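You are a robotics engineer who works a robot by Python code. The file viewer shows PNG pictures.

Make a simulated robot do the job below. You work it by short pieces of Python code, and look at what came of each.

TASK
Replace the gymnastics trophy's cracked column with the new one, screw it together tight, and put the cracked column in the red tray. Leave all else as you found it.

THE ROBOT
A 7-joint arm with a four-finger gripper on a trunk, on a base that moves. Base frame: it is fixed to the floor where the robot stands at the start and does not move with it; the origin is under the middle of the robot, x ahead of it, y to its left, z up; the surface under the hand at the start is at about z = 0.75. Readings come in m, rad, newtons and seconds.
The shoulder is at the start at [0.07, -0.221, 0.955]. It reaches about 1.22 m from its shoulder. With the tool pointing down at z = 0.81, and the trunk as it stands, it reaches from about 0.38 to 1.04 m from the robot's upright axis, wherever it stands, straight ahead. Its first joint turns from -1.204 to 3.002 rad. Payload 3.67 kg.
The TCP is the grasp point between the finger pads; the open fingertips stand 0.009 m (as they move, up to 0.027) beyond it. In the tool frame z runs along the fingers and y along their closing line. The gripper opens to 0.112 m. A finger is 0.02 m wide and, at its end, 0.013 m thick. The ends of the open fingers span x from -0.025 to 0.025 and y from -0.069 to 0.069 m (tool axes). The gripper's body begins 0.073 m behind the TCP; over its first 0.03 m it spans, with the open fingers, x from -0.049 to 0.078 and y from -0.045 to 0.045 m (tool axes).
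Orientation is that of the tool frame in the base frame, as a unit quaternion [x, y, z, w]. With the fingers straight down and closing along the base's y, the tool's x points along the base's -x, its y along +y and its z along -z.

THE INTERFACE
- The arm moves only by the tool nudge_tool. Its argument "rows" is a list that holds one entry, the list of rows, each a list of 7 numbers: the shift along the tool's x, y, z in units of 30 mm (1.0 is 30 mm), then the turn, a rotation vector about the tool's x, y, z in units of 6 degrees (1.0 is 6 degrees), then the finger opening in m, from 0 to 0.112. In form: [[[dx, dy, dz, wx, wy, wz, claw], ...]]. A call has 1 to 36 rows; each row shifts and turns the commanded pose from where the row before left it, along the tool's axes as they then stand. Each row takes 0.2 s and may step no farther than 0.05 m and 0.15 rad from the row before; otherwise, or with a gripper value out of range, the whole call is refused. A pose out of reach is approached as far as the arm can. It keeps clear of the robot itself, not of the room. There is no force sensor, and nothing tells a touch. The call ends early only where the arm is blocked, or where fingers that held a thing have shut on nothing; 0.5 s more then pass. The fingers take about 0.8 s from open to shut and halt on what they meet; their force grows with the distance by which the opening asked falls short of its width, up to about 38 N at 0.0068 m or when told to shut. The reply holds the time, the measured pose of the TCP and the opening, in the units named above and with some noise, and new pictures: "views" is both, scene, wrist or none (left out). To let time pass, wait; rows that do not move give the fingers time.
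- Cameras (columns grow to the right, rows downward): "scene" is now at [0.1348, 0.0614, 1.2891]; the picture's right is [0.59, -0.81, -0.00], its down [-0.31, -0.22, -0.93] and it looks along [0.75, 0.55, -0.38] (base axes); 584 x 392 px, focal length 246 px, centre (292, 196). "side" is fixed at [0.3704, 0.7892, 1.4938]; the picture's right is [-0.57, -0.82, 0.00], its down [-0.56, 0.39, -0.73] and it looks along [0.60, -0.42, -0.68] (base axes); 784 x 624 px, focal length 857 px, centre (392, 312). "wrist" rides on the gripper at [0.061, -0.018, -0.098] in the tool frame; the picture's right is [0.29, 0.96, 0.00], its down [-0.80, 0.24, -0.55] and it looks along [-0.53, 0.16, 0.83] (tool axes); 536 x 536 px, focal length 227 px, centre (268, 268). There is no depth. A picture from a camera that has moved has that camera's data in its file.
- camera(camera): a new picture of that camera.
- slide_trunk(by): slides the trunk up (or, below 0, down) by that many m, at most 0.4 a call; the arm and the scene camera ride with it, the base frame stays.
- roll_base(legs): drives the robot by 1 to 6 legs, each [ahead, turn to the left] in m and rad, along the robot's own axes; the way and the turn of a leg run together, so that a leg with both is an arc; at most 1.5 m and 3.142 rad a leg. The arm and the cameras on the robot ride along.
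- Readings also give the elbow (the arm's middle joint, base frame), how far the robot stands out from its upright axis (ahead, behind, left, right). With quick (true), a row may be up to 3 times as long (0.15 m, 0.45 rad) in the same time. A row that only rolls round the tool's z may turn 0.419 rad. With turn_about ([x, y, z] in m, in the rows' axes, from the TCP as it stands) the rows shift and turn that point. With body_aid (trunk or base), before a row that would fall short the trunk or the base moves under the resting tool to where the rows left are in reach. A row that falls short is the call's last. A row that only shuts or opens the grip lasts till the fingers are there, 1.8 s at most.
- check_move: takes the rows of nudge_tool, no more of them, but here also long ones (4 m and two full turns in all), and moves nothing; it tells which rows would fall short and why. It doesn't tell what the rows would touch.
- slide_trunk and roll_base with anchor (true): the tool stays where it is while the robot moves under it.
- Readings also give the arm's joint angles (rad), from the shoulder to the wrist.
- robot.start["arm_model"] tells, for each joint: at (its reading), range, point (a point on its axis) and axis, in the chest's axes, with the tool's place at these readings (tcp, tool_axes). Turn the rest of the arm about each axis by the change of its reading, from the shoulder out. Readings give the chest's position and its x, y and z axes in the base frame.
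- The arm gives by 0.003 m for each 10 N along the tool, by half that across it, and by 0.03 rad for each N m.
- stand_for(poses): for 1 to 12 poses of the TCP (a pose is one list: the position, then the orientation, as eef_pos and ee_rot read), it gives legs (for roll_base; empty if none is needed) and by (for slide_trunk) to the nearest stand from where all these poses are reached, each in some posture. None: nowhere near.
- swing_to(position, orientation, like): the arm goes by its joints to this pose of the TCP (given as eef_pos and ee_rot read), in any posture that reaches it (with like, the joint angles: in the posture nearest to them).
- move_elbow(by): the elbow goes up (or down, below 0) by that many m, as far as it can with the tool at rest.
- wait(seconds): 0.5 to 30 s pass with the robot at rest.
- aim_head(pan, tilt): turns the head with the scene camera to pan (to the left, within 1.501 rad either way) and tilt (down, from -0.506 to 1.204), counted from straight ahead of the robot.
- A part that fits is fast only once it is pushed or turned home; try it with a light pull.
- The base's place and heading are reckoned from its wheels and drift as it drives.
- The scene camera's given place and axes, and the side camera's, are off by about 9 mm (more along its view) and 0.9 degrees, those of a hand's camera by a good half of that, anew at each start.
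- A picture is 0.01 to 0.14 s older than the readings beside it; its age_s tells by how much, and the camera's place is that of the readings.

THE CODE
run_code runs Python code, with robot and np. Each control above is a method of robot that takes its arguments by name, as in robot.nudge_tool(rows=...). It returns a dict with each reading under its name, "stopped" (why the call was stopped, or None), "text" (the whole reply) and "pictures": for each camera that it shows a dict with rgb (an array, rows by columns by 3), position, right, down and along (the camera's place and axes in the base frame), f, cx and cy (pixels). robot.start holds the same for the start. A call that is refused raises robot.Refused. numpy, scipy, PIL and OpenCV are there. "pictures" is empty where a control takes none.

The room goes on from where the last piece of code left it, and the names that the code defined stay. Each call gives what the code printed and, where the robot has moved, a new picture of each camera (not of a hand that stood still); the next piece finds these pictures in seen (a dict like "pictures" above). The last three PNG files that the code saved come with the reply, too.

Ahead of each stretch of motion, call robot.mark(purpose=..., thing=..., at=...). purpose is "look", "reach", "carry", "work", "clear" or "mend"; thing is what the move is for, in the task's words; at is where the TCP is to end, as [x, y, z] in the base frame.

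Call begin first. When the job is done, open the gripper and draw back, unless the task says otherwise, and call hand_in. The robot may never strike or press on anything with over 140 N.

Request:
begin()

```text
The code runs in /workdir/runs/start0.
clock: 0.0
eef_pos: [0.6301, 0.086, 0.9741]
ee_rot: [0.0, 1.0, 0.0, 0.001]
gripper_width: 0.1121
joint angles: [2.772, -0.082, 0.559, 1.792, -0.152, -0.997, 0.634]
elbow: [0.287, -0.1578, 1.4266]
trunk travel left (down, up): [-0.403, 0.437]
robot x, y, heading: [-0.0005, -0.0014, 0.003]
stands out: [0.698, 0.28, 0.3, 0.3]
chest position: [-0.001, 0.0, 0.955]
chest axes: [[1.0, 0.0, -0.0001], [0.0, 1.0, 0.0001], [0.0001, -0.0001, 1.0]]
head pan, tilt: [0.63, 0.387]
at 0 s; pictures: scene, wrist, side
```

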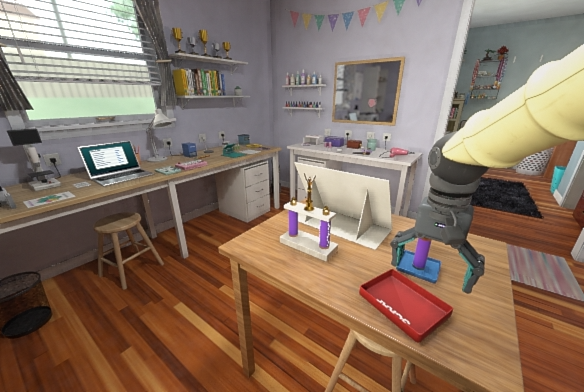

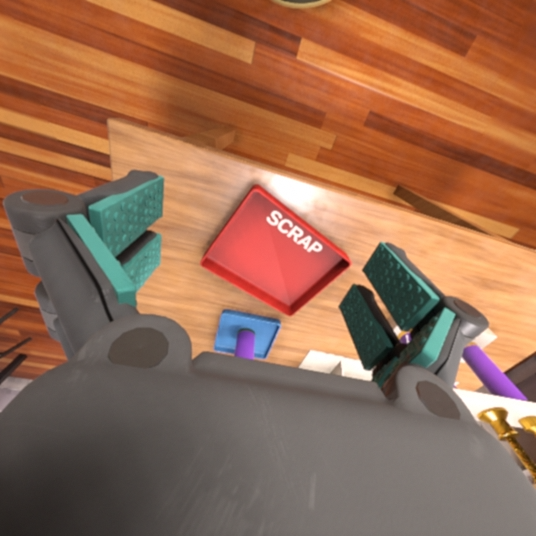

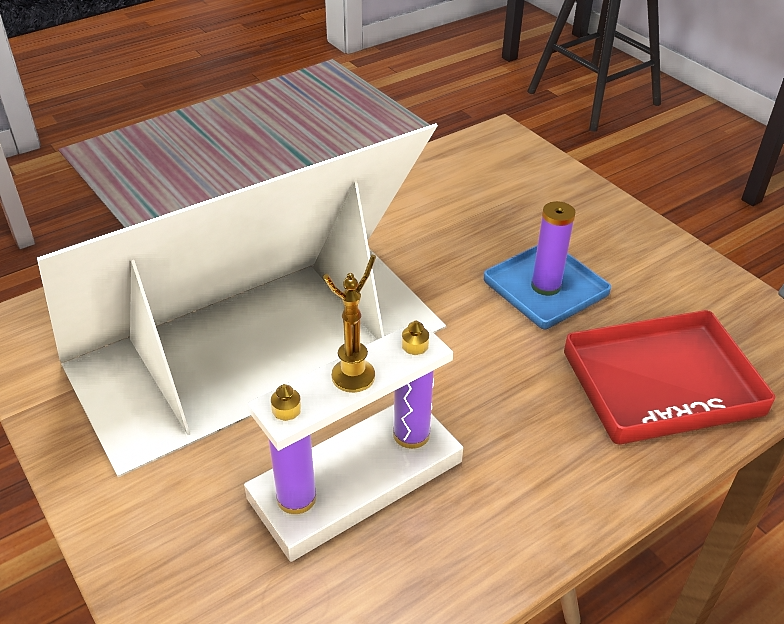

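```python
from PIL import Image
import json
print(robot.start.keys())
print(robot.start['text'])
print(robot.start['arm_model'])
P=robot.start['pictures']
for k,v in P.items():
    print(k,{a:(b if a!='rgb' else b.shape) for a,b in v.items()})
def crop(pic,box,s,name):
    im=Image.fromarray(np.asarray(pic['rgb']).astype(np.uint8)).crop(box)
    im=im.resize((int(im.width*s),int(im.height*s)),Image.BICUBIC); im.save(name)
crop(P['side'],(230,240,480,570),4,'a.png')
crop(P['scene'],(260,150,400,270),8,'b.png')
crop(P['side'],(470,180,784,460),4,'c.png')
```

```text
dict_keys(['stopped', 'text', 'clock', 'eef_pos', 'ee_rot', 'gripper_width', 'joint angles', 'elbow', 'trunk travel left (down, up)', 'robot x, y, heading', 'stands out', 'chest position', 'chest axes', 'head pan, tilt', 'pictures', 'arm_model'])
clock: 0.0
eef_pos: [0.6301, 0.086, 0.9741]
ee_rot: [0.0, 1.0, 0.0, 0.001]
gripper_width: 0.1121
joint angles: [2.772, -0.082, 0.559, 1.792, -0.152, -0.997, 0.634]
elbow: [0.287, -0.1578, 1.4266]
trunk travel left (down, up): [-0.403, 0.437]
robot x, y, heading: [-0.0005, -0.0014, 0.003]
stands out: [0.698, 0.28, 0.3, 0.3]
chest position: [-0.001, 0.0, 0.955]
chest axes: [[1.0, 0.0, -0.0001], [0.0, 1.0, 0.0001], [0.0001, -0.0001, 1.0]]
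head pan, tilt: [0.63, 0.387]
{'at': [2.77123, -0.08186, 0.55851, 1.79298, -0.15219, -0.99588, 0.63338], 'range': [[-1.15192, 2.96706], [-0.40143, 2.56563], [-2.56563, 2.56563], [0.03491, 2.51327], [-2.86234, 2.86234], [-2.00713, 2.00713], [-3.00197, 3.00197]], 'point': [[0.0699, -0.136, 0.0001], [0.0699, -0.2214, 0.0001], [0.1261, -0.2086, 0.1451], [0.2857, -0.1595, 0.4706], [0.4087, -0.0759, 0.4174], [0.6295, 0.0863, 0.2401], [0.6295, 0.0863, 0.1851]], 'axis': [[0.0, -1.0, 0.0001], [0.9323, 0.0, -0.3618], [0.3605, 0.0819, 0.9291], [-0.5191, 0.8453, 0.1269], [0.6765, 0.497, -0.5435], [0.5923, -0.8058, 0.0004], [0.0005, -0.0001, -1.0]], 'slides': [False, False, False, False, False, False, False], 'tcp': [0.6296, 0.0863, 0.0186], 'tool_axes': [[-1.0, -0.0005, -0.0005], [-0.0005, 1.0, -0.0001], [0.0005, -0.0001, -1.0]]}
scene {'position': array([0.1348, 0.0614, 1.2891]), 'right': array([ 5.888e-01, -8.083e-01, -2.000e-04]), 'down': array([-0.3061, -0.2227, -0.9256]), 'along': array([ 0.7481,  0.5451, -0.3785]), 'f': 246.2, 'cx': 292.0, 'cy': 196.0, 'age_s': 0.031, 'rgb': (392, 584, 3)}
wrist {'position': array([0.5693, 0.0655, 1.0708]), 'right': array([-2.882e-01,  9.576e-01,  5.000e-04]), 'down': array([0.7978, 0.2397, 0.5533]), 'along': array([ 0.5296,  0.1599, -0.833 ]), 'f': 226.7, 'cx': 268.0, 'cy': 268.0, 'age_s': 0.055, 'rgb': (536, 536, 3)}
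side {'position': array([0.3704, 0.7892, 1.4938]), 'right': array([-0.5668, -0.8239,  0.    ]), 'down': array([-0.5607,  0.3858, -0.7327]), 'along': array([ 0.6036, -0.4153, -0.6806]), 'f': 857.2, 'cx': 392.0, 'cy': 312.0, 'age_s': 0.056, 'rgb': (624, 784, 3)}
at 0 s; pictures: a.png, b.png, c.png
```

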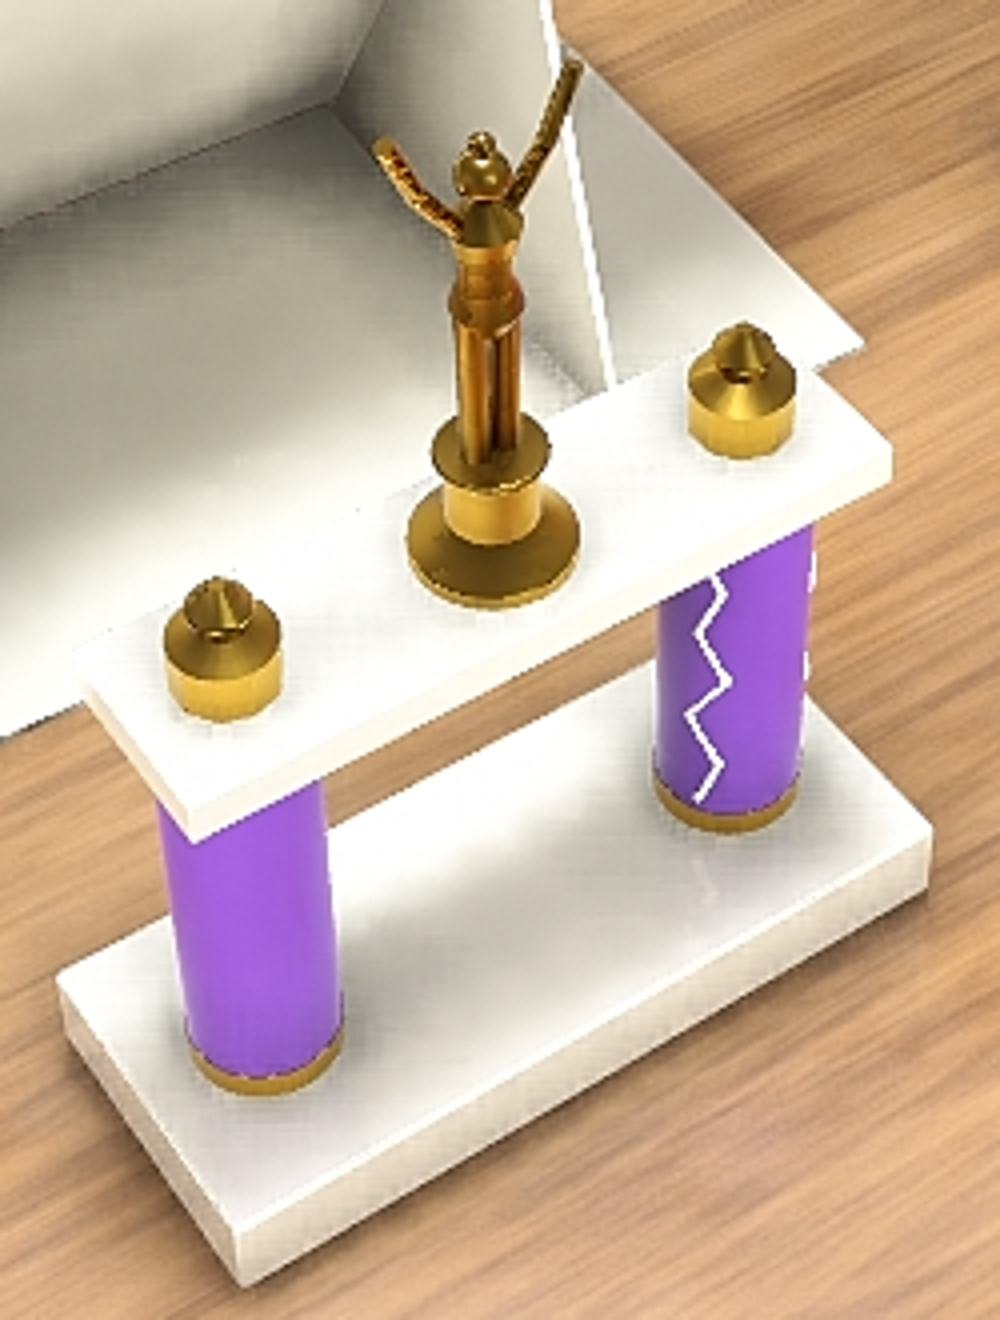

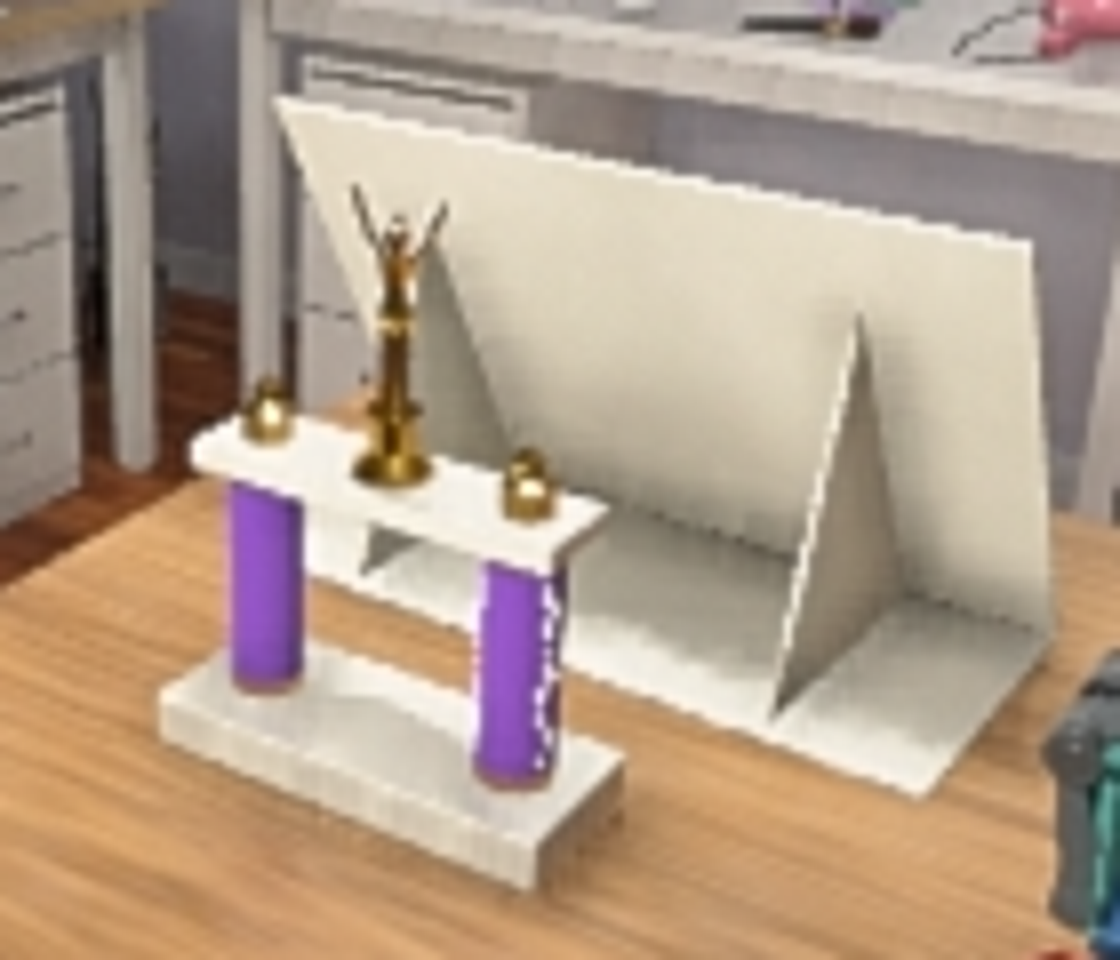

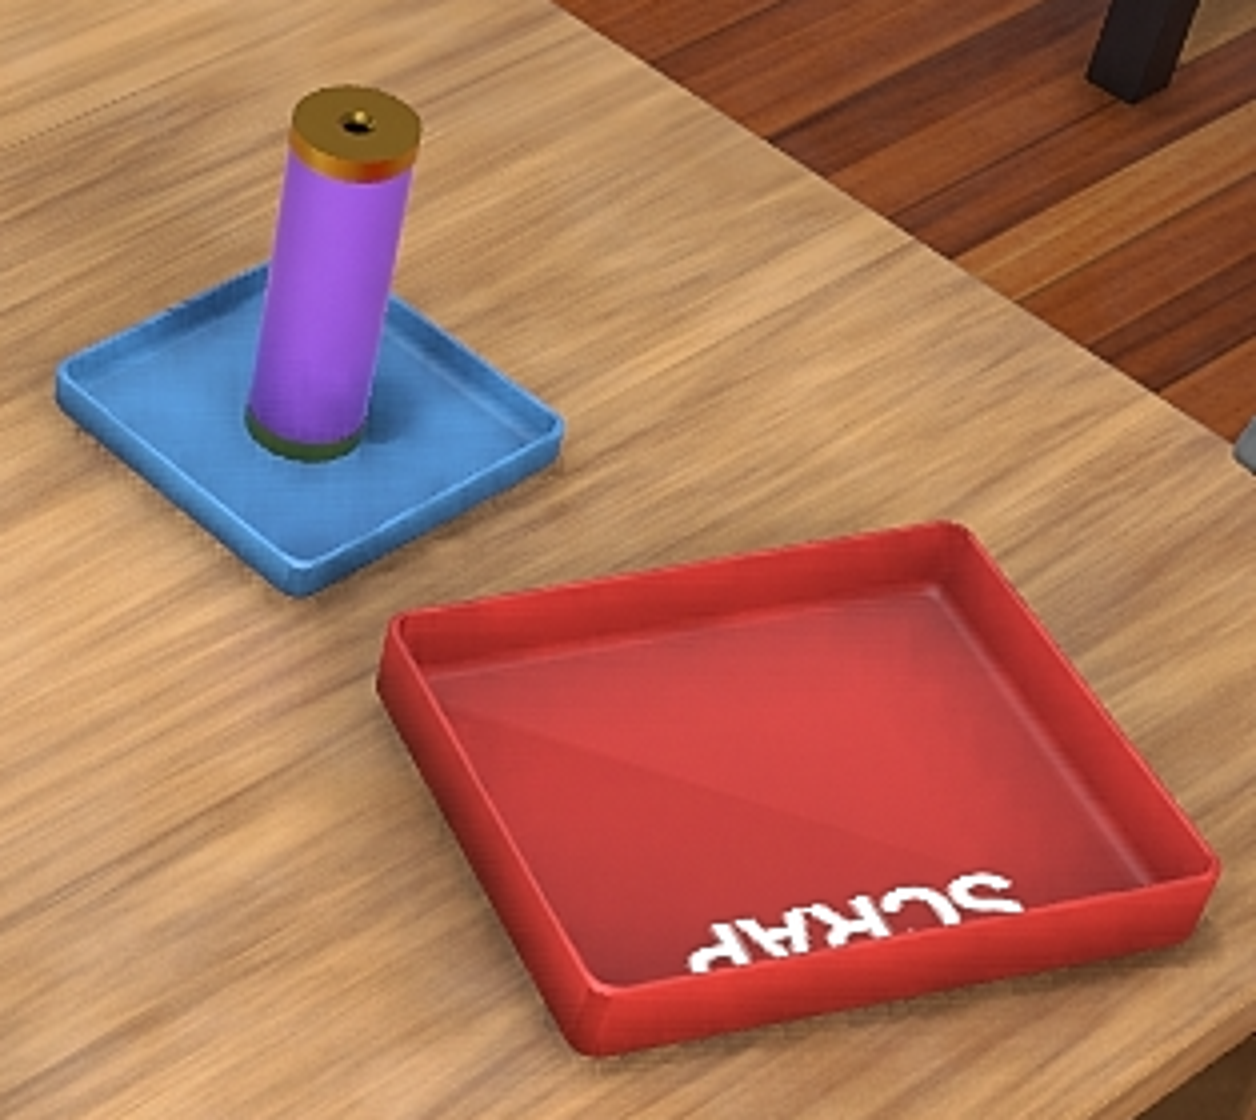

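```python
from scipy.spatial.transform import Rotation as Rot
def ray(p,u,v):
    d=np.array(p['along'])+np.array(p['right'])*(u-p['cx'])/p['f']+np.array(p['down'])*(v-p['cy'])/p['f']
    return np.array(p['position'],float),d/np.linalg.norm(d)
def proj(p,X):
    d=np.array(X)-p['position']
    return np.stack([p['cx']+p['f']*(d@p['right'])/(d@p['along']),p['cy']+p['f']*(d@p['down'])/(d@p['along'])],-1)
def tri(*rays):
    A=np.zeros((3,3));b=np.zeros(3)
    for o,d in rays:
        M=np.eye(3)-np.outer(d,d);A+=M;b+=M@o
    X=np.linalg.solve(A,b)
    return X,[np.linalg.norm(np.cross(X-o,d)) for o,d in rays]
def onz(p,u,v,z):
    o,d=ray(p,u,v);return o+d*(z-o[2])/d[2]
np.set_printoptions(precision=4,suppress=True)
S=lambda u,v:(230+u/4,240+v/4)
C=lambda u,v:(260+u/8,150+v/8)
pts={'nutL':((217,579),(269,378)),'nutR':((743,323),(529,450)),'baseFLtop':((238,1232),(160,695)),'baseFRtop':((932,828),(538,845)),
'baseFLbot':((243,1287),(162,735)),'baseFRbot':((928,885),(535,890)),'plFL':((190,812),(192,445)),'plFR':((890,445),(553,553)),'handL':((382,145),(355,186)),'handR':((573,63),(446,202)),'head':((480,135),(398,218))}
for k,(a,b) in pts.items():
    print(k,tri(ray(P['side'],*S(*a)),ray(P['scene'],*C(*b))))
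for k,a,b in [('cardTL',(38,258),C(275,97)),('cardTR',(437,124),C(1032,241)),('cardfootR',(445,326),C(922,797))]:
    print(k,tri(ray(P['side'],*a),ray(P['scene'],*b)))
S2=lambda u,v:(470+u/4,180+v/4)
print('newcol',onz(P['side'],*S2(307,425),0.753), onz(P['scene'],419.5,266,0.753))
for k,a,b,c in [('redA',S2(395,612),(392,270),(350,263)),('redB',S2(955,522),(453,309),(203,262)),('redC',S2(1220,868),(418,335),(257,185)),('redD',S2(598,992),(360,288),(350,263))]:
    print(k,onz(P['side'],*a,0.78),onz(P['scene'],*b,0.78),onz(P['wrist'],*c,0.78))
crop(P['scene'],(340,210,500,350),7,'a.png')
crop(P['wrist'],(180,160,380,400),5,'b.png')
crop(P['wrist'],(360,280,536,500),5,'c.png')
```

```text
nutL (array([0.8513, 0.5753, 0.9236]), [np.float64(0.00044636917386204445), np.float64(0.00044636917386193614)])
nutR (array([0.8499, 0.4315, 0.9253]), [np.float64(0.00124675470924666), np.float64(0.001246754709246828)])
baseFLtop (array([0.8054, 0.6119, 0.7538]), [np.float64(0.0013280233834764318), np.float64(0.0013280233834764767)])
baseFRtop (array([0.8072, 0.3951, 0.7534]), [np.float64(0.0011051154198691389), np.float64(0.0011051154198692722)])
baseFLbot (array([0.8062, 0.6124, 0.729 ]), [np.float64(0.0018590590805814425), np.float64(0.0018590590805814212)])
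baseFRbot (array([0.8068, 0.3951, 0.7289]), [np.float64(0.0012878546078573987), np.float64(0.0012878546078572862)])
plFL (array([0.8226, 0.6016, 0.8908]), [np.float64(0.00048295462184506314), np.float64(0.0004829546218448131)])
plFR (array([0.8242, 0.4048, 0.8918]), [np.float64(0.0002606700048433938), np.float64(0.00026067000484331684)])
handL (array([0.8495, 0.5268, 1.0295]), [np.float64(0.00016124755286618488), np.float64(0.00016124755286613736)])
handR (array([0.849 , 0.4794, 1.0304]), [np.float64(0.0003021035132271396), np.float64(0.0003021035132272194)])
head (array([0.8495, 0.5031, 1.0196]), [np.float64(0.001029211822508857), np.float64(0.0010292118225091534)])
cardTL (array([1.0473, 0.7123, 1.0015]), [np.float64(0.0003466059492825611), np.float64(0.00034660594928234624)])
cardTR (array([1.0277, 0.2768, 1.0039]), [np.float64(0.0004366794454609715), np.float64(0.0004366794454612368)])
cardfootR (array([0.9914, 0.2786, 0.7248]), [np.float64(9.904145591983994e-05), np.float64(9.904145591964384e-05)])
newcol [0.9532 0.1417 0.753 ] [0.9417 0.1142 0.753 ]
redA [0.8537 0.2009 0.78  ] [0.8287 0.1776 0.78  ] [0.7096 0.2379 0.78  ]
redB [0.7856 0.0322 0.78  ] [0.7638 0.0071 0.78  ] [0.7721 0.024  0.78  ]
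redC [0.6497 0.0831 0.78  ] [0.63   0.0646 0.78  ] [0.6399 0.0727 0.78  ]
redD [0.7158 0.2567 0.78  ] [0.6944 0.2291 0.78  ] [0.7096 0.2379 0.78  ]
at 0 s; pictures: a.png, b.png, c.png
```

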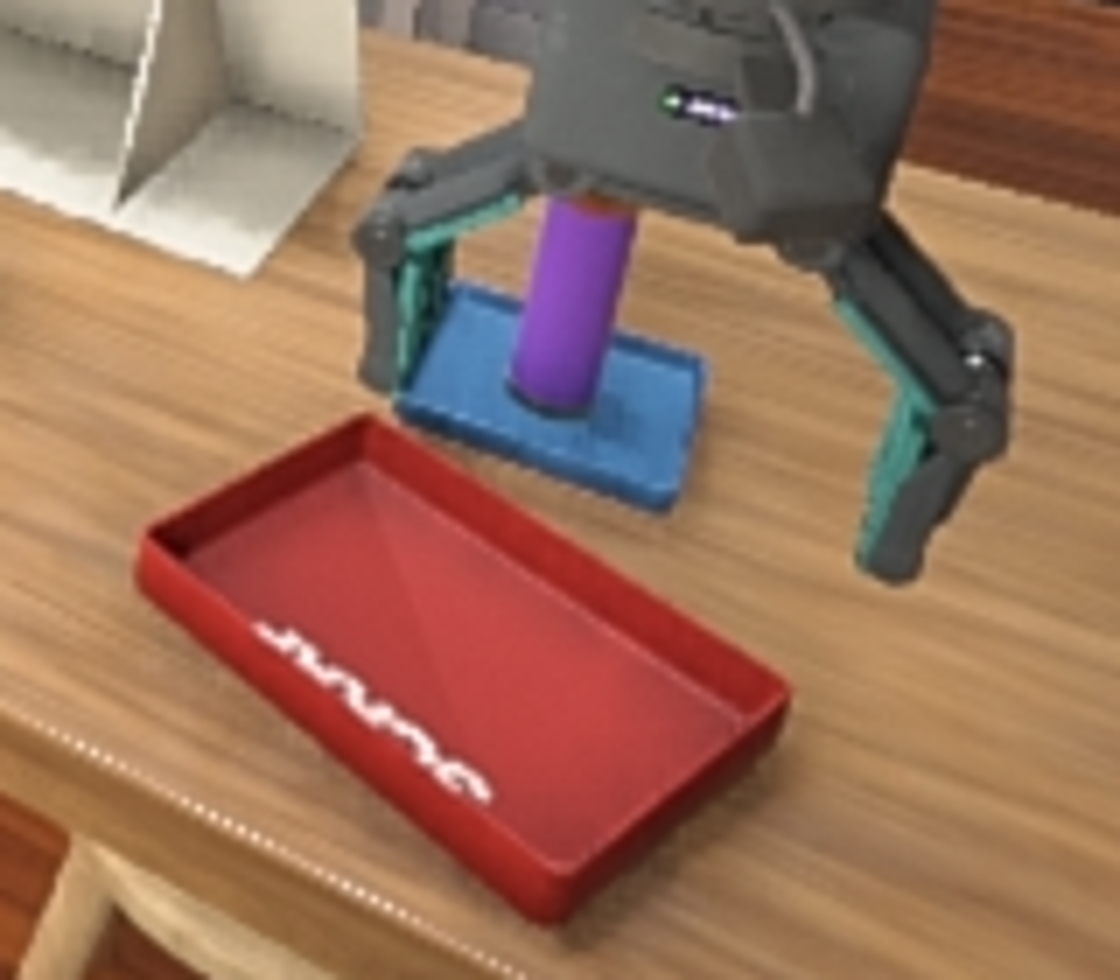

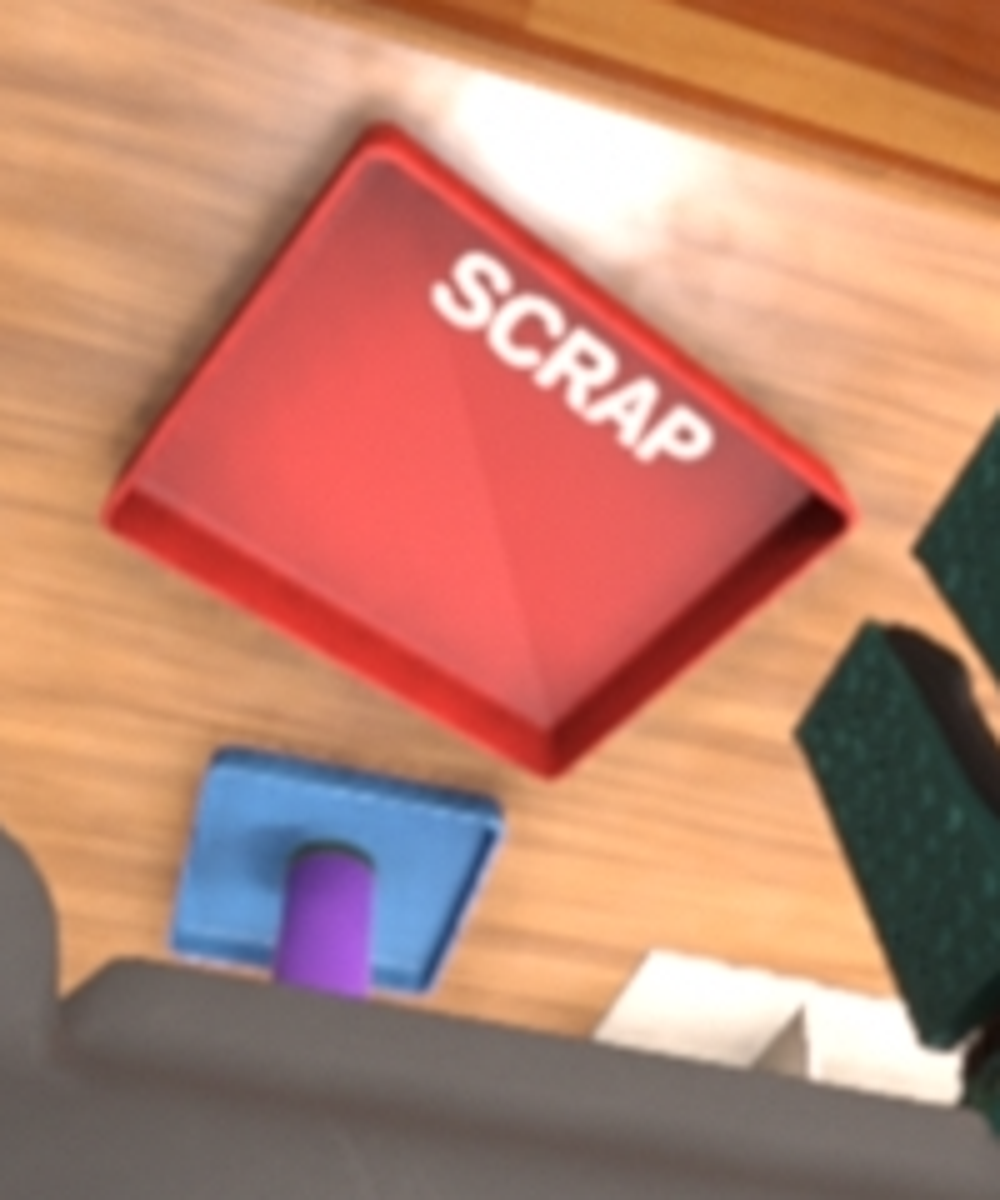

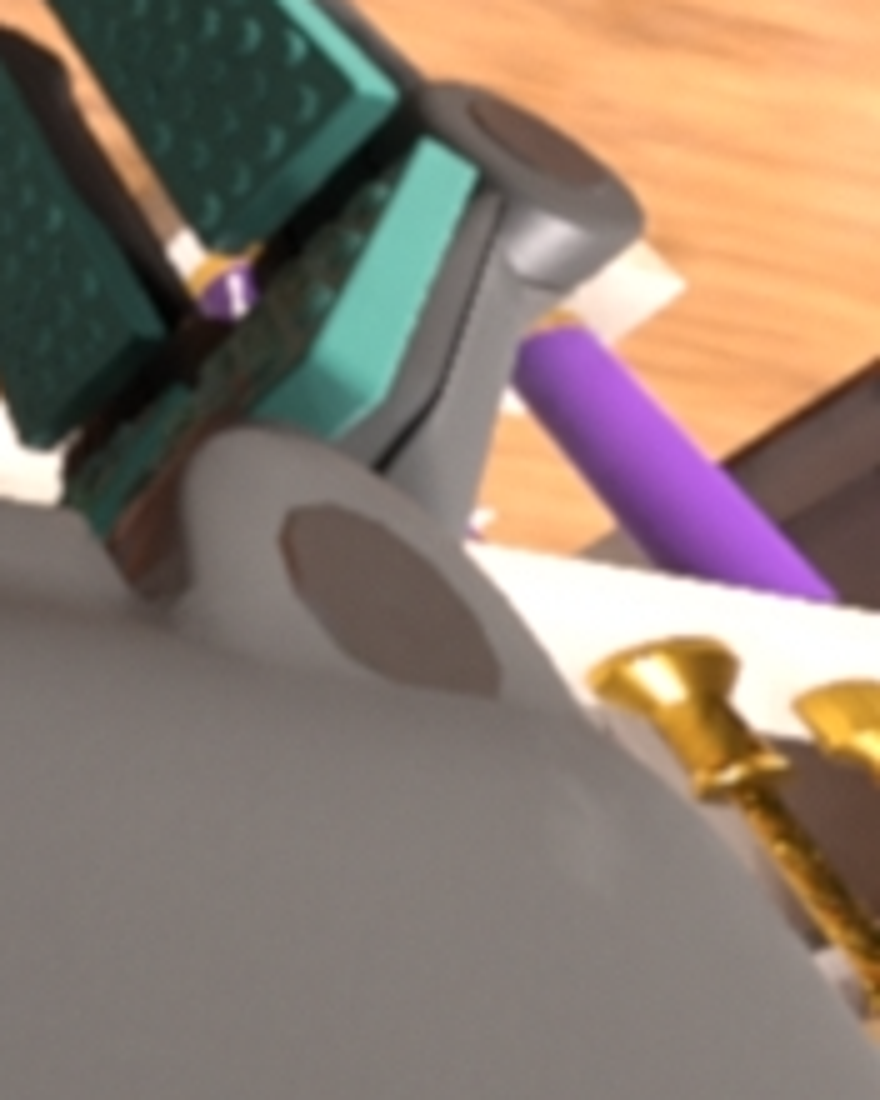

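```python
for uv in [(108,118),(300,172),(535,247),(110,170)]: print('wrist table',onz(P['wrist'],*uv,0.75))
for uv in [(236,130),(394,188)]: print('leg foot',onz(P['wrist'],*uv,0.0))
for uv in [(219,249),(478,391),(506,243),(521,391)]: print('scene table',onz(P['scene'],*uv,0.75))
for uv in [(505,114),(783,300),(783,450),(520,623),(0,420),(93,623),(0,300)]: print('side table',onz(P['side'],*uv,0.75))
print('stool',onz(P['scene'],325,392,0.0),onz(P['scene'],352,332,0.45),onz(P['scene'],247,375,0))
def avgpic(cam,n=6):
    ps=[robot.camera(camera=cam)['pictures'][cam] for i in range(n)]
    p=dict(ps[-1]); p['rgb']=np.mean([q['rgb'] for q in ps],0)
    for k in ['position','right','down','along']: p[k]=np.mean([q[k] for q in ps],0)
    return p
A0={c:avgpic(c) for c in ['scene','side','wrist']}
crop(A0['scene'],(380,120,510,305),7,'a.png')
crop(A0['wrist'],(0,0,536,536),2,'b.png')
```

```text
wrist table [ 0.6242 -0.1149  0.75  ]
wrist table [0.6147 0.1237 0.75  ]
wrist table [0.6115 0.5249 0.75  ]
wrist table [ 0.6846 -0.1173  0.75  ]
leg foot [ 0.6468 -0.0454  0.    ]
leg foot [0.6608 0.6984 0.    ]
scene table [0.6085 0.749  0.75  ]
scene table [ 0.5957 -0.0559  0.75  ]
scene table [ 1.3011 -0.1327  0.75  ]
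scene table [ 0.6455 -0.1244  0.75  ]
side table [ 1.3281 -0.1025  0.75  ]
side table [ 0.762  -0.0946  0.75  ]
side table [0.6077 0.1102 0.75  ]
side table [0.6184 0.4761 0.75  ]
side table [1.1327 0.7989 0.75  ]
side table [0.8403 0.7987 0.75  ]
side table [1.3365 0.7405 0.75  ]
stool [0.809  0.3613 0.    ] [0.8161 0.2737 0.45  ] [0.6472 0.7123 0.    ]
at 0 s; pictures: a.png, b.png
```

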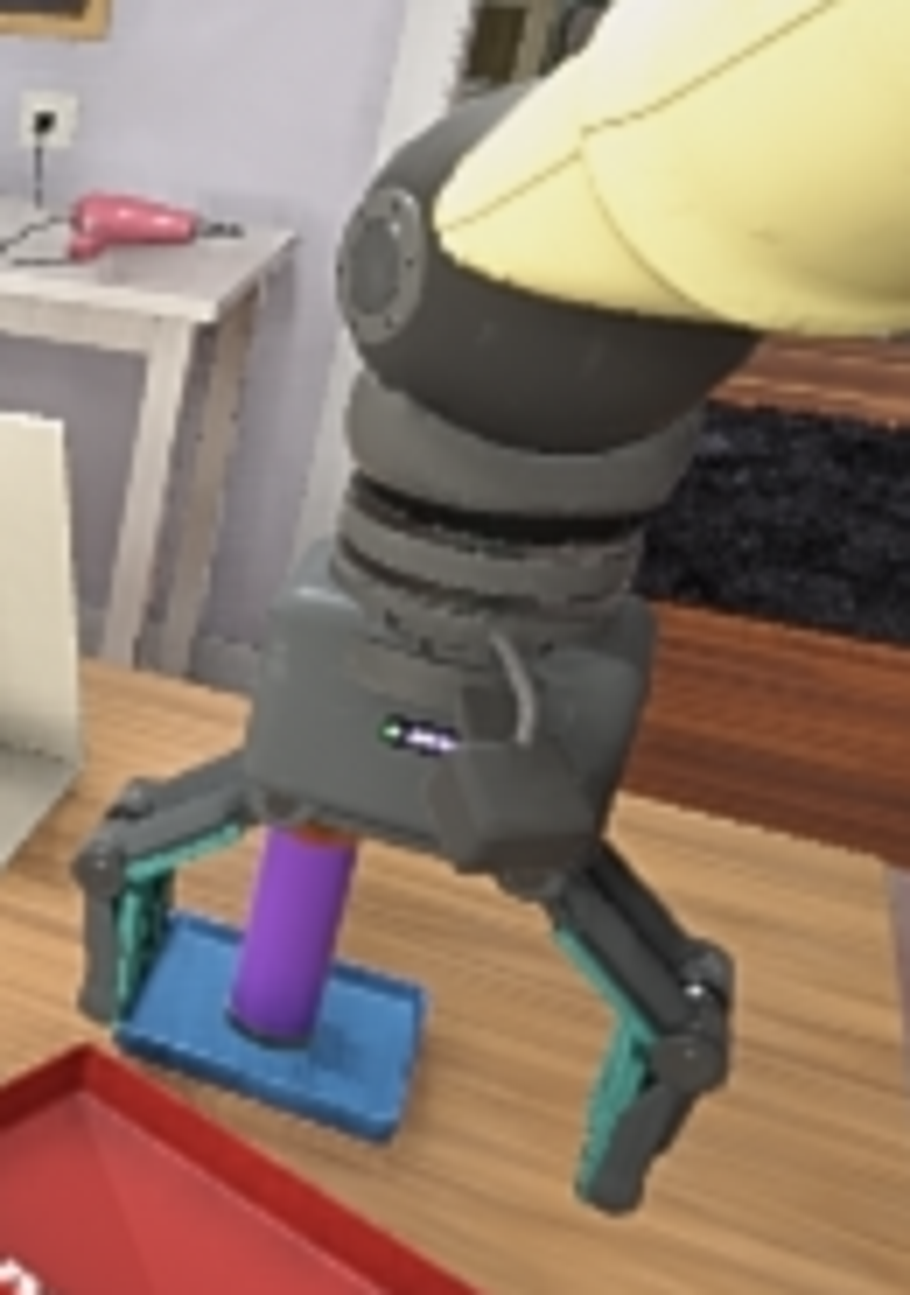

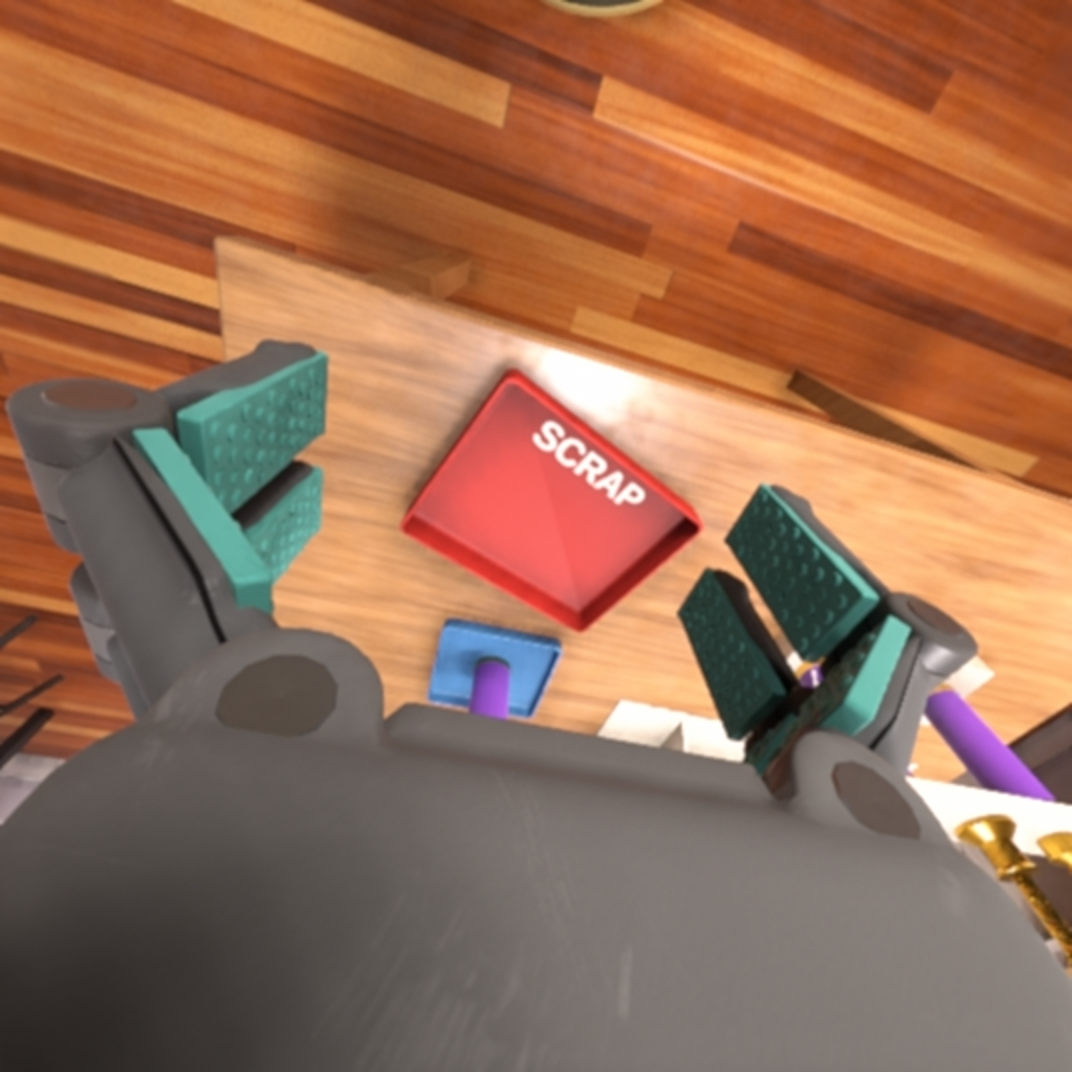

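```python
from scipy.optimize import least_squares
def adj(p,x):
    q=dict(p);R=Rot.from_rotvec(x[3:6]).as_matrix()
    q['position']=p['position']+x[:3]
    for k in ['right','down','along']: q[k]=R@p[k]
    return q
C2=lambda u,v:(340+u/7,210+v/7); W2=lambda u,v:(180+u/5,160+v/5)
free={'rA':dict(side=S2(395,612),scene=C2(368,412),wrist=W2(553,778)),'rB':dict(side=S2(955,522),scene=C2(792,695),wrist=W2(103,520)),
'rC':dict(side=S2(1220,868),scene=C2(558,880),wrist=W2(382,124)),'rD':dict(side=S2(598,992),scene=C2(143,537),wrist=W2(857,516)),
'b1':dict(side=S2(58,372),scene=C2(458,283),wrist=W2(430,992)),'b2':dict(side=S2(297,570),scene=C2(395,400),wrist=W2(502,812)),'b3':dict(side=S2(563,425),scene=C2(668,495),wrist=W2(218,756)),
't1':dict(side=(505,114),scene=(506,243)),'t2':dict(side=(445.5,326.5),scene=C(922,797),wrist=W2(652,950))}
tro={k:dict(side=S(*a),scene=C(*b)) for k,(a,b) in pts.items()}
tro['baseFLtop']['wrist']=(360+688/5,280+286/5)
tro['baseBLtop']=dict(side=S(58,978)); tro['baseBRtop']=dict(scene=C(625,757)); tro['plBL']=dict(side=S(75,655)); tro['plBR']=dict(scene=C(608,508))
tro['plFLb']=dict(side=S(194,843));tro['plFRb']=dict(side=S(891,478))
def tmodel(t):
    cx,cy,z0,yaw,a,b,hb,pa,pb,pz,pt,d,nz,hy,hz,hd=t
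    m={'nutL':(0,d,nz),'nutR':(0,-d,nz),'baseFLtop':(-a,b,hb),'baseFRtop':(-a,-b,hb),'baseFLbot':(-a,b,0),'baseFRbot':(-a,-b,0),'baseBLtop':(a,b,hb),'baseBRtop':(a,-b,hb),
    'plFL':(-pa,pb,pz),'plFR':(-pa,-pb,pz),'plBL':(pa,pb,pz),'plBR':(pa,-pb,pz),'plFLb':(-pa,pb,pz-pt),'plFRb':(-pa,-pb,pz-pt),'handL':(0,hy,hz),'handR':(0,-hy,hz),'head':(0,0,hd)}
    R=Rot.from_euler('z',yaw).as_matrix()
    return {k:R@np.array(v)+[cx,cy,z0] for k,v in m.items()}
cn=['side','scene','wrist'];fk_=list(free)
def res(x):
    cams={c:adj(A0[c],x[6*i:6*i+6]) for i,c in enumerate(cn)}
    r=[]
    for i,s in enumerate([1,1,.55]): r+=list(x[6*i:6*i+3]/(.006*s))+list(x[6*i+3:6*i+6]/(.01*s))
    t=x[18:34];M=tmodel(t);F=dict(zip(fk_,x[34:].reshape(-1,3)))
    for k,o in tro.items():
        for c,uv in o.items(): r+=list((proj(cams[c],M[k])-uv)/.6)
    for k,o in free.items():
        for c,uv in o.items(): r+=list((proj(cams[c],F[k])-uv)/(1.5 if c=='side' else .8))
    r+=[(t[2]-.75)/.004,(F['t1'][2]-t[2])/.001,(F['t2'][2]-t[2]-.001)/.001]
    r+=[(F['rA'][2]-F[k][2])/.0005 for k in ['rB','rC','rD']]+[(F['b1'][2]-F[k][2])/.0005 for k in ['b2','b3']]
    return np.array(r)
x0=np.r_[np.zeros(18),[.84,.5,.75,0,.042,.105,.024,.025,.095,.156,.012,.07,.19,.023,.29,.28],np.concatenate([tri(*[ray(A0[c],*uv) for c,uv in free[k].items()])[0] for k in fk_])]
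sol=least_squares(res,x0);x=sol.x
print(sol.cost,len(sol.fun));print(x[:18].reshape(3,6));print(dict(zip('cx,cy,z0,yaw,a,b,hb,pa,pb,pz,pt,d,nz,hy,hz,hd'.split(','),x[18:34].round(4))))
F0=dict(zip(fk_,x[34:].reshape(-1,3)));print(F0)
X0=x.copy();side0=adj(A0['side'],x[:6]);scene0=adj(A0['scene'],x[6:12]);wrist0=adj(A0['wrist'],x[12:18])
crop(A0['side'],(260,372,315,430),16,'a.png');crop(A0['side'],(388,308,443,366),16,'b.png');crop(A0['side'],(315,245,390,400),8,'c.png')
```

```text
16.175957138013544 136
[[ 0.0011 -0.0001 -0.0032 -0.0059  0.0055 -0.0082]
 [ 0.0029  0.0022  0.003   0.0042  0.0003  0.0119]
 [-0.0012 -0.0006  0.0021 -0.0009 -0.0021  0.0003]]
{'cx': np.float64(0.8315), 'cy': np.float64(0.5048), 'z0': np.float64(0.747), 'yaw': np.float64(0.004), 'a': np.float64(0.0443), 'b': np.float64(0.1057), 'hb': np.float64(0.0246), 'pa': np.float64(0.0267), 'pb': np.float64(0.0958), 'pz': np.float64(0.1585), 'pt': np.float64(0.011), 'd': np.float64(0.0705), 'nz': np.float64(0.1919), 'hy': np.float64(0.0233), 'hz': np.float64(0.2924), 'hd': np.float64(0.2837)}
{'rA': array([0.848 , 0.1917, 0.7738]), 'rB': array([0.7809, 0.0183, 0.7738]), 'rC': array([0.6419, 0.0713, 0.7738]), 'rD': array([0.7121, 0.2446, 0.7737]), 'b1': array([1.0055, 0.1903, 0.7584]), 'b2': array([0.8884, 0.1877, 0.7582]), 'b3': array([0.8899, 0.0725, 0.7584]), 't1': array([ 1.318 , -0.1157,  0.7469]), 't2': array([0.9628, 0.2852, 0.7476])}
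at 0 s; pictures: a.png, b.png, c.png
```

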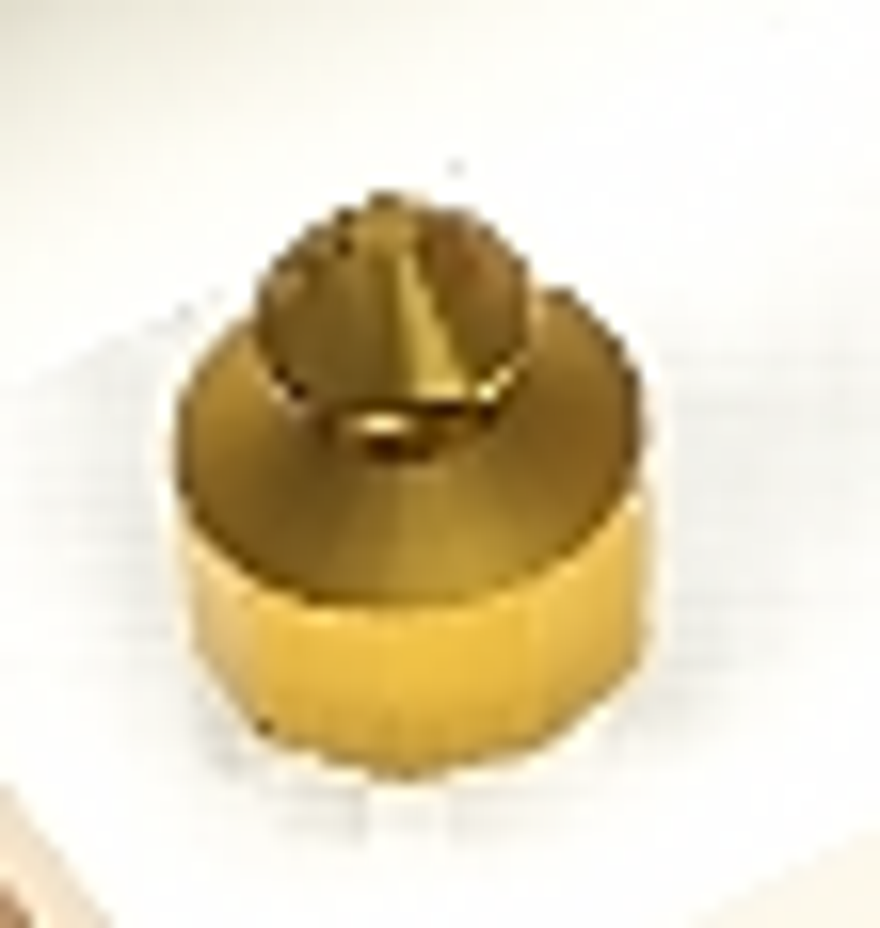

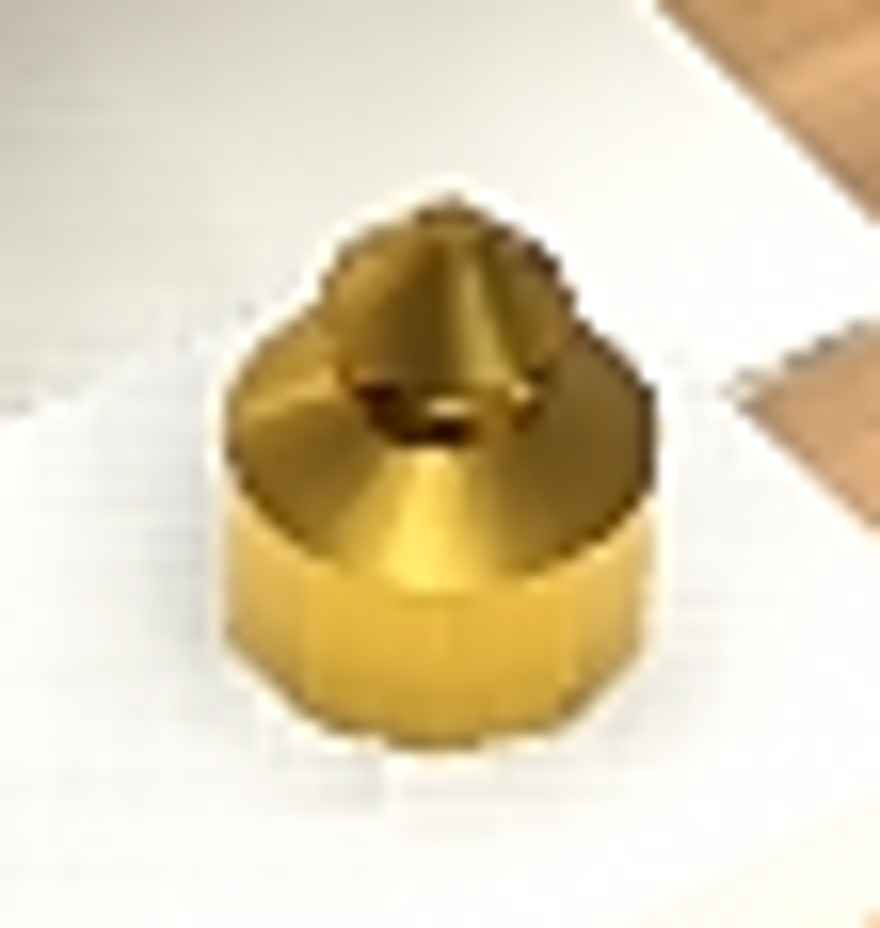

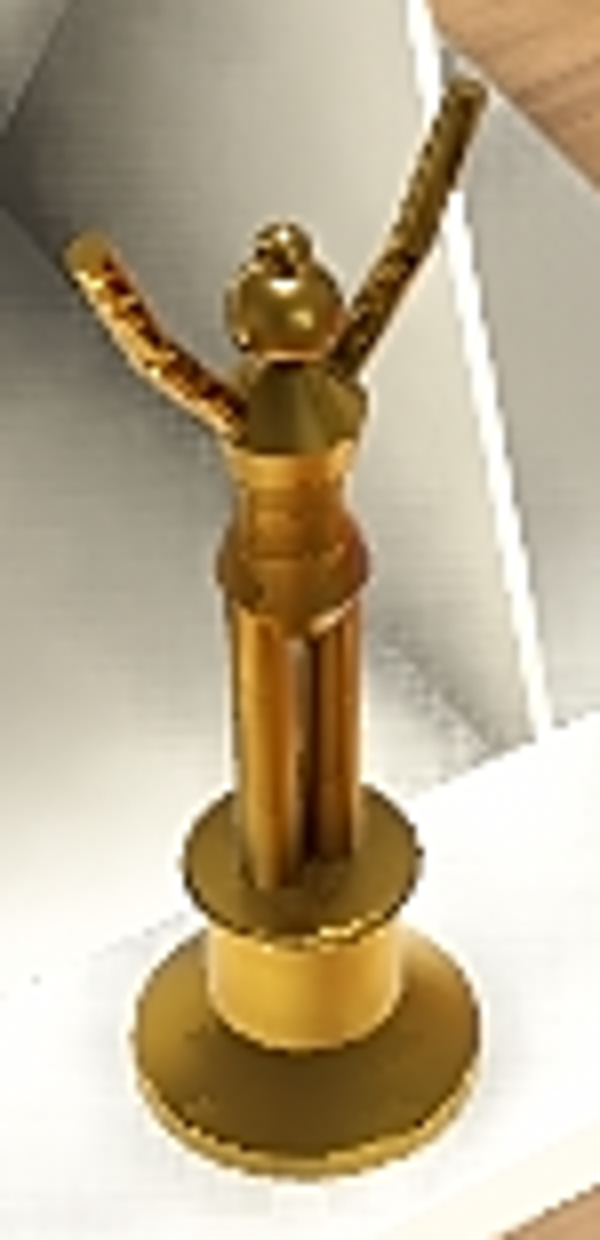

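```python
T0=dict(zip('cx,cy,z0,yaw,a,b,hb,pa,pb,pz,pt,d,nz,hy,hz,hd'.split(','),X0[18:34]))
# wrist cam in tool frame
def pose(r): return np.array(r['eef_pos']),Rot.from_quat(r['ee_rot']).as_matrix()
p0,R0=pose(robot.start)
w=P['wrist'];WC=dict(w);WC['position']=R0.T@(w['position']-p0)
for k in ['right','down','along']: WC[k]=R0.T@w[k]
print({k:WC[k] for k in ['position','right','down','along']})
def onx(p,u,v,x):
    o,d=ray(p,u,v);return o+d*(x-o[0])/d[0]
def ony(p,u,v,y):
    o,d=ray(p,u,v);return o+d*(y-o[1])/d[1]
for n,uv in dict(tipL=(327,354),tipR=(762,486),padbaseL=(196,420),padbaseR=(868,600),jL=(90,396),jR=(925,622)).items(): print(n,onx(WC,uv[0]/2,uv[1]/2,.025))
for n,uv in dict(pL=(276,695),pR=(876,798)).items(): print(n,onx(WC,uv[0]/2,uv[1]/2,.03))
for uv in [(762,486),(725,540),(708,569),(678,612),(735,737),(810,657),(868,600)]: print('R',ony(WC,uv[0]/2,uv[1]/2,.056))
for uv in [(327,354),(325,432),(322,470),(320,530),(196,420)]: print('L',ony(WC,uv[0]/2,uv[1]/2,-.056))
def Rtool(psi,al):
    # psi: azimuth (deg) of the tool's +x and of the lean; al: lean from upright (deg)
    psi,al=np.radians([psi,al]);o=np.array([np.cos(psi),np.sin(psi),0]);up=np.array([0,0,1.])
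    z=-(np.cos(al)*up+np.sin(al)*o);x=np.cos(al)*o-np.sin(al)*up
    return np.column_stack([x,np.cross(z,x),z])
def boxd(Q,lo,hi): return np.linalg.norm(np.maximum(np.maximum(np.array(lo)-Q,Q-np.array(hi)),0),axis=1)
def handdist(p,R,Q,rad,w=.045):
    q=(Q-p)@R
    ds=[boxd(q,(-.049,-.047,-.145),(.049,.047,-.073)),boxd(q,(.04,-.04,-.13),(.08,.005,-.08)),boxd(q,(-.055,-.055,-.28),(.055,.055,-.145)),
        boxd(q,(-.025,w/2,-.073),(.025,w/2+.022,.027)),boxd(q,(-.025,-w/2-.022,-.073),(.025,-w/2,.027))]
    return (np.min(ds,0)-rad).min()
fig=[((0,0,z),.009) for z in np.linspace(.03,.118,15)]+[((0,0,.004),.019),((0,0,.026),.013)]
for s in (1,-1): fig+=[((0,s*y,z),.003) for y,z in zip(np.linspace(.008,.018,5),np.linspace(.098,.115,5))]+[((0,s*y,z),.003) for y,z in zip(np.linspace(.018,.0235,5),np.linspace(.115,.134,5))]
FQ=np.array([f[0] for f in fig]);FR=np.array([f[1] for f in fig])
for al in (25,30,35,40,45):
    out=[]
    for dphi in (0,60,80,90,100,110,120,130):
        R=Rtool(90+dphi,al);o=np.array([np.cos(np.radians(90+dphi)),np.sin(np.radians(90+dphi)),0])
        corner=np.array([0,.0705,.002])+.004*o
        p=corner-R@[.025,0,.027];out.append(handdist(p,R,FQ,FR))
    print(al,np.array(out))
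for al in (40,45,50,55):
    R=Rtool(270,al);print('deck',al,np.array([handdist(np.array([0,-e,-.009])-R@[.025,0,.026],R,FQ,FR,.053) for e in (0,.01,.02,.03)]))
nb=onz(side0,*S2(306,423),.7495);print('newcol bottom',nb)
for z in (.865,.87,.875): print(onz(side0,*S2(357,123),z), np.linalg.norm(onz(side0,*S2(291,123),z)-onz(side0,*S2(423,123),z)))
crop(A0['side'],(535,195,585,235),18,'a.png')
```

```text
{'position': array([ 0.0606, -0.0205, -0.0968]), 'right': array([ 0.2882,  0.9576, -0.0011]), 'down': array([-0.7989,  0.2397, -0.5517]), 'along': array([-0.5279,  0.1599,  0.8341])}
tipL [ 0.025  -0.06    0.0137]
tipR [0.025  0.0529 0.0107]
padbaseL [ 0.025  -0.0614 -0.0324]
padbaseR [ 0.025   0.0537 -0.0342]
jL [ 0.025  -0.0745 -0.0334]
jR [ 0.025   0.0641 -0.0368]
pL [ 0.03   -0.0301 -0.0767]
pR [ 0.03    0.0197 -0.0765]
R [0.0235 0.056  0.0152]
R [0.0041 0.056  0.0162]
R [-0.0069  0.056   0.0155]
R [-0.0268  0.056   0.0166]
R [-0.0236  0.056  -0.0312]
R [ 0.0066  0.056  -0.0314]
R [ 0.0239  0.056  -0.0322]
L [ 0.0286 -0.056   0.0024]
L [ 0.0107 -0.056   0.0033]
L [ 0.0011 -0.056   0.0025]
L [-0.017 -0.056  0.003]
L [ 0.0297 -0.056  -0.0409]
25 [ 0.0225  0.0011 -0.003  -0.003  -0.003  -0.003  -0.003  -0.003 ]
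30 [ 0.0255  0.0036 -0.0023 -0.003  -0.003  -0.003  -0.003  -0.003 ]
35 [ 0.0277  0.0038  0.0066 -0.0004 -0.003  -0.003  -0.003  -0.003 ]
40 [ 0.0304  0.0049  0.0075  0.007   0.0009 -0.003  -0.003  -0.003 ]
45 [ 0.0336  0.0068  0.0079  0.007   0.0063  0.0024 -0.003  -0.003 ]
deck 40 [-0.003  -0.003   0.006   0.0088]
deck 45 [-0.002   0.0068  0.0078  0.0097]
deck 50 [0.0075 0.0075 0.0082 0.0108]
deck 55 [0.0075 0.0075 0.0087 0.012 ]
newcol bottom [0.9466 0.1312 0.7495]
[0.9522 0.1252 0.865 ] 0.04070094848038769
[0.9476 0.1305 0.87  ] 0.04037566569242053
[0.943  0.1358 0.875 ] 0.040050382904453306
at 0 s; pictures: a.png
```

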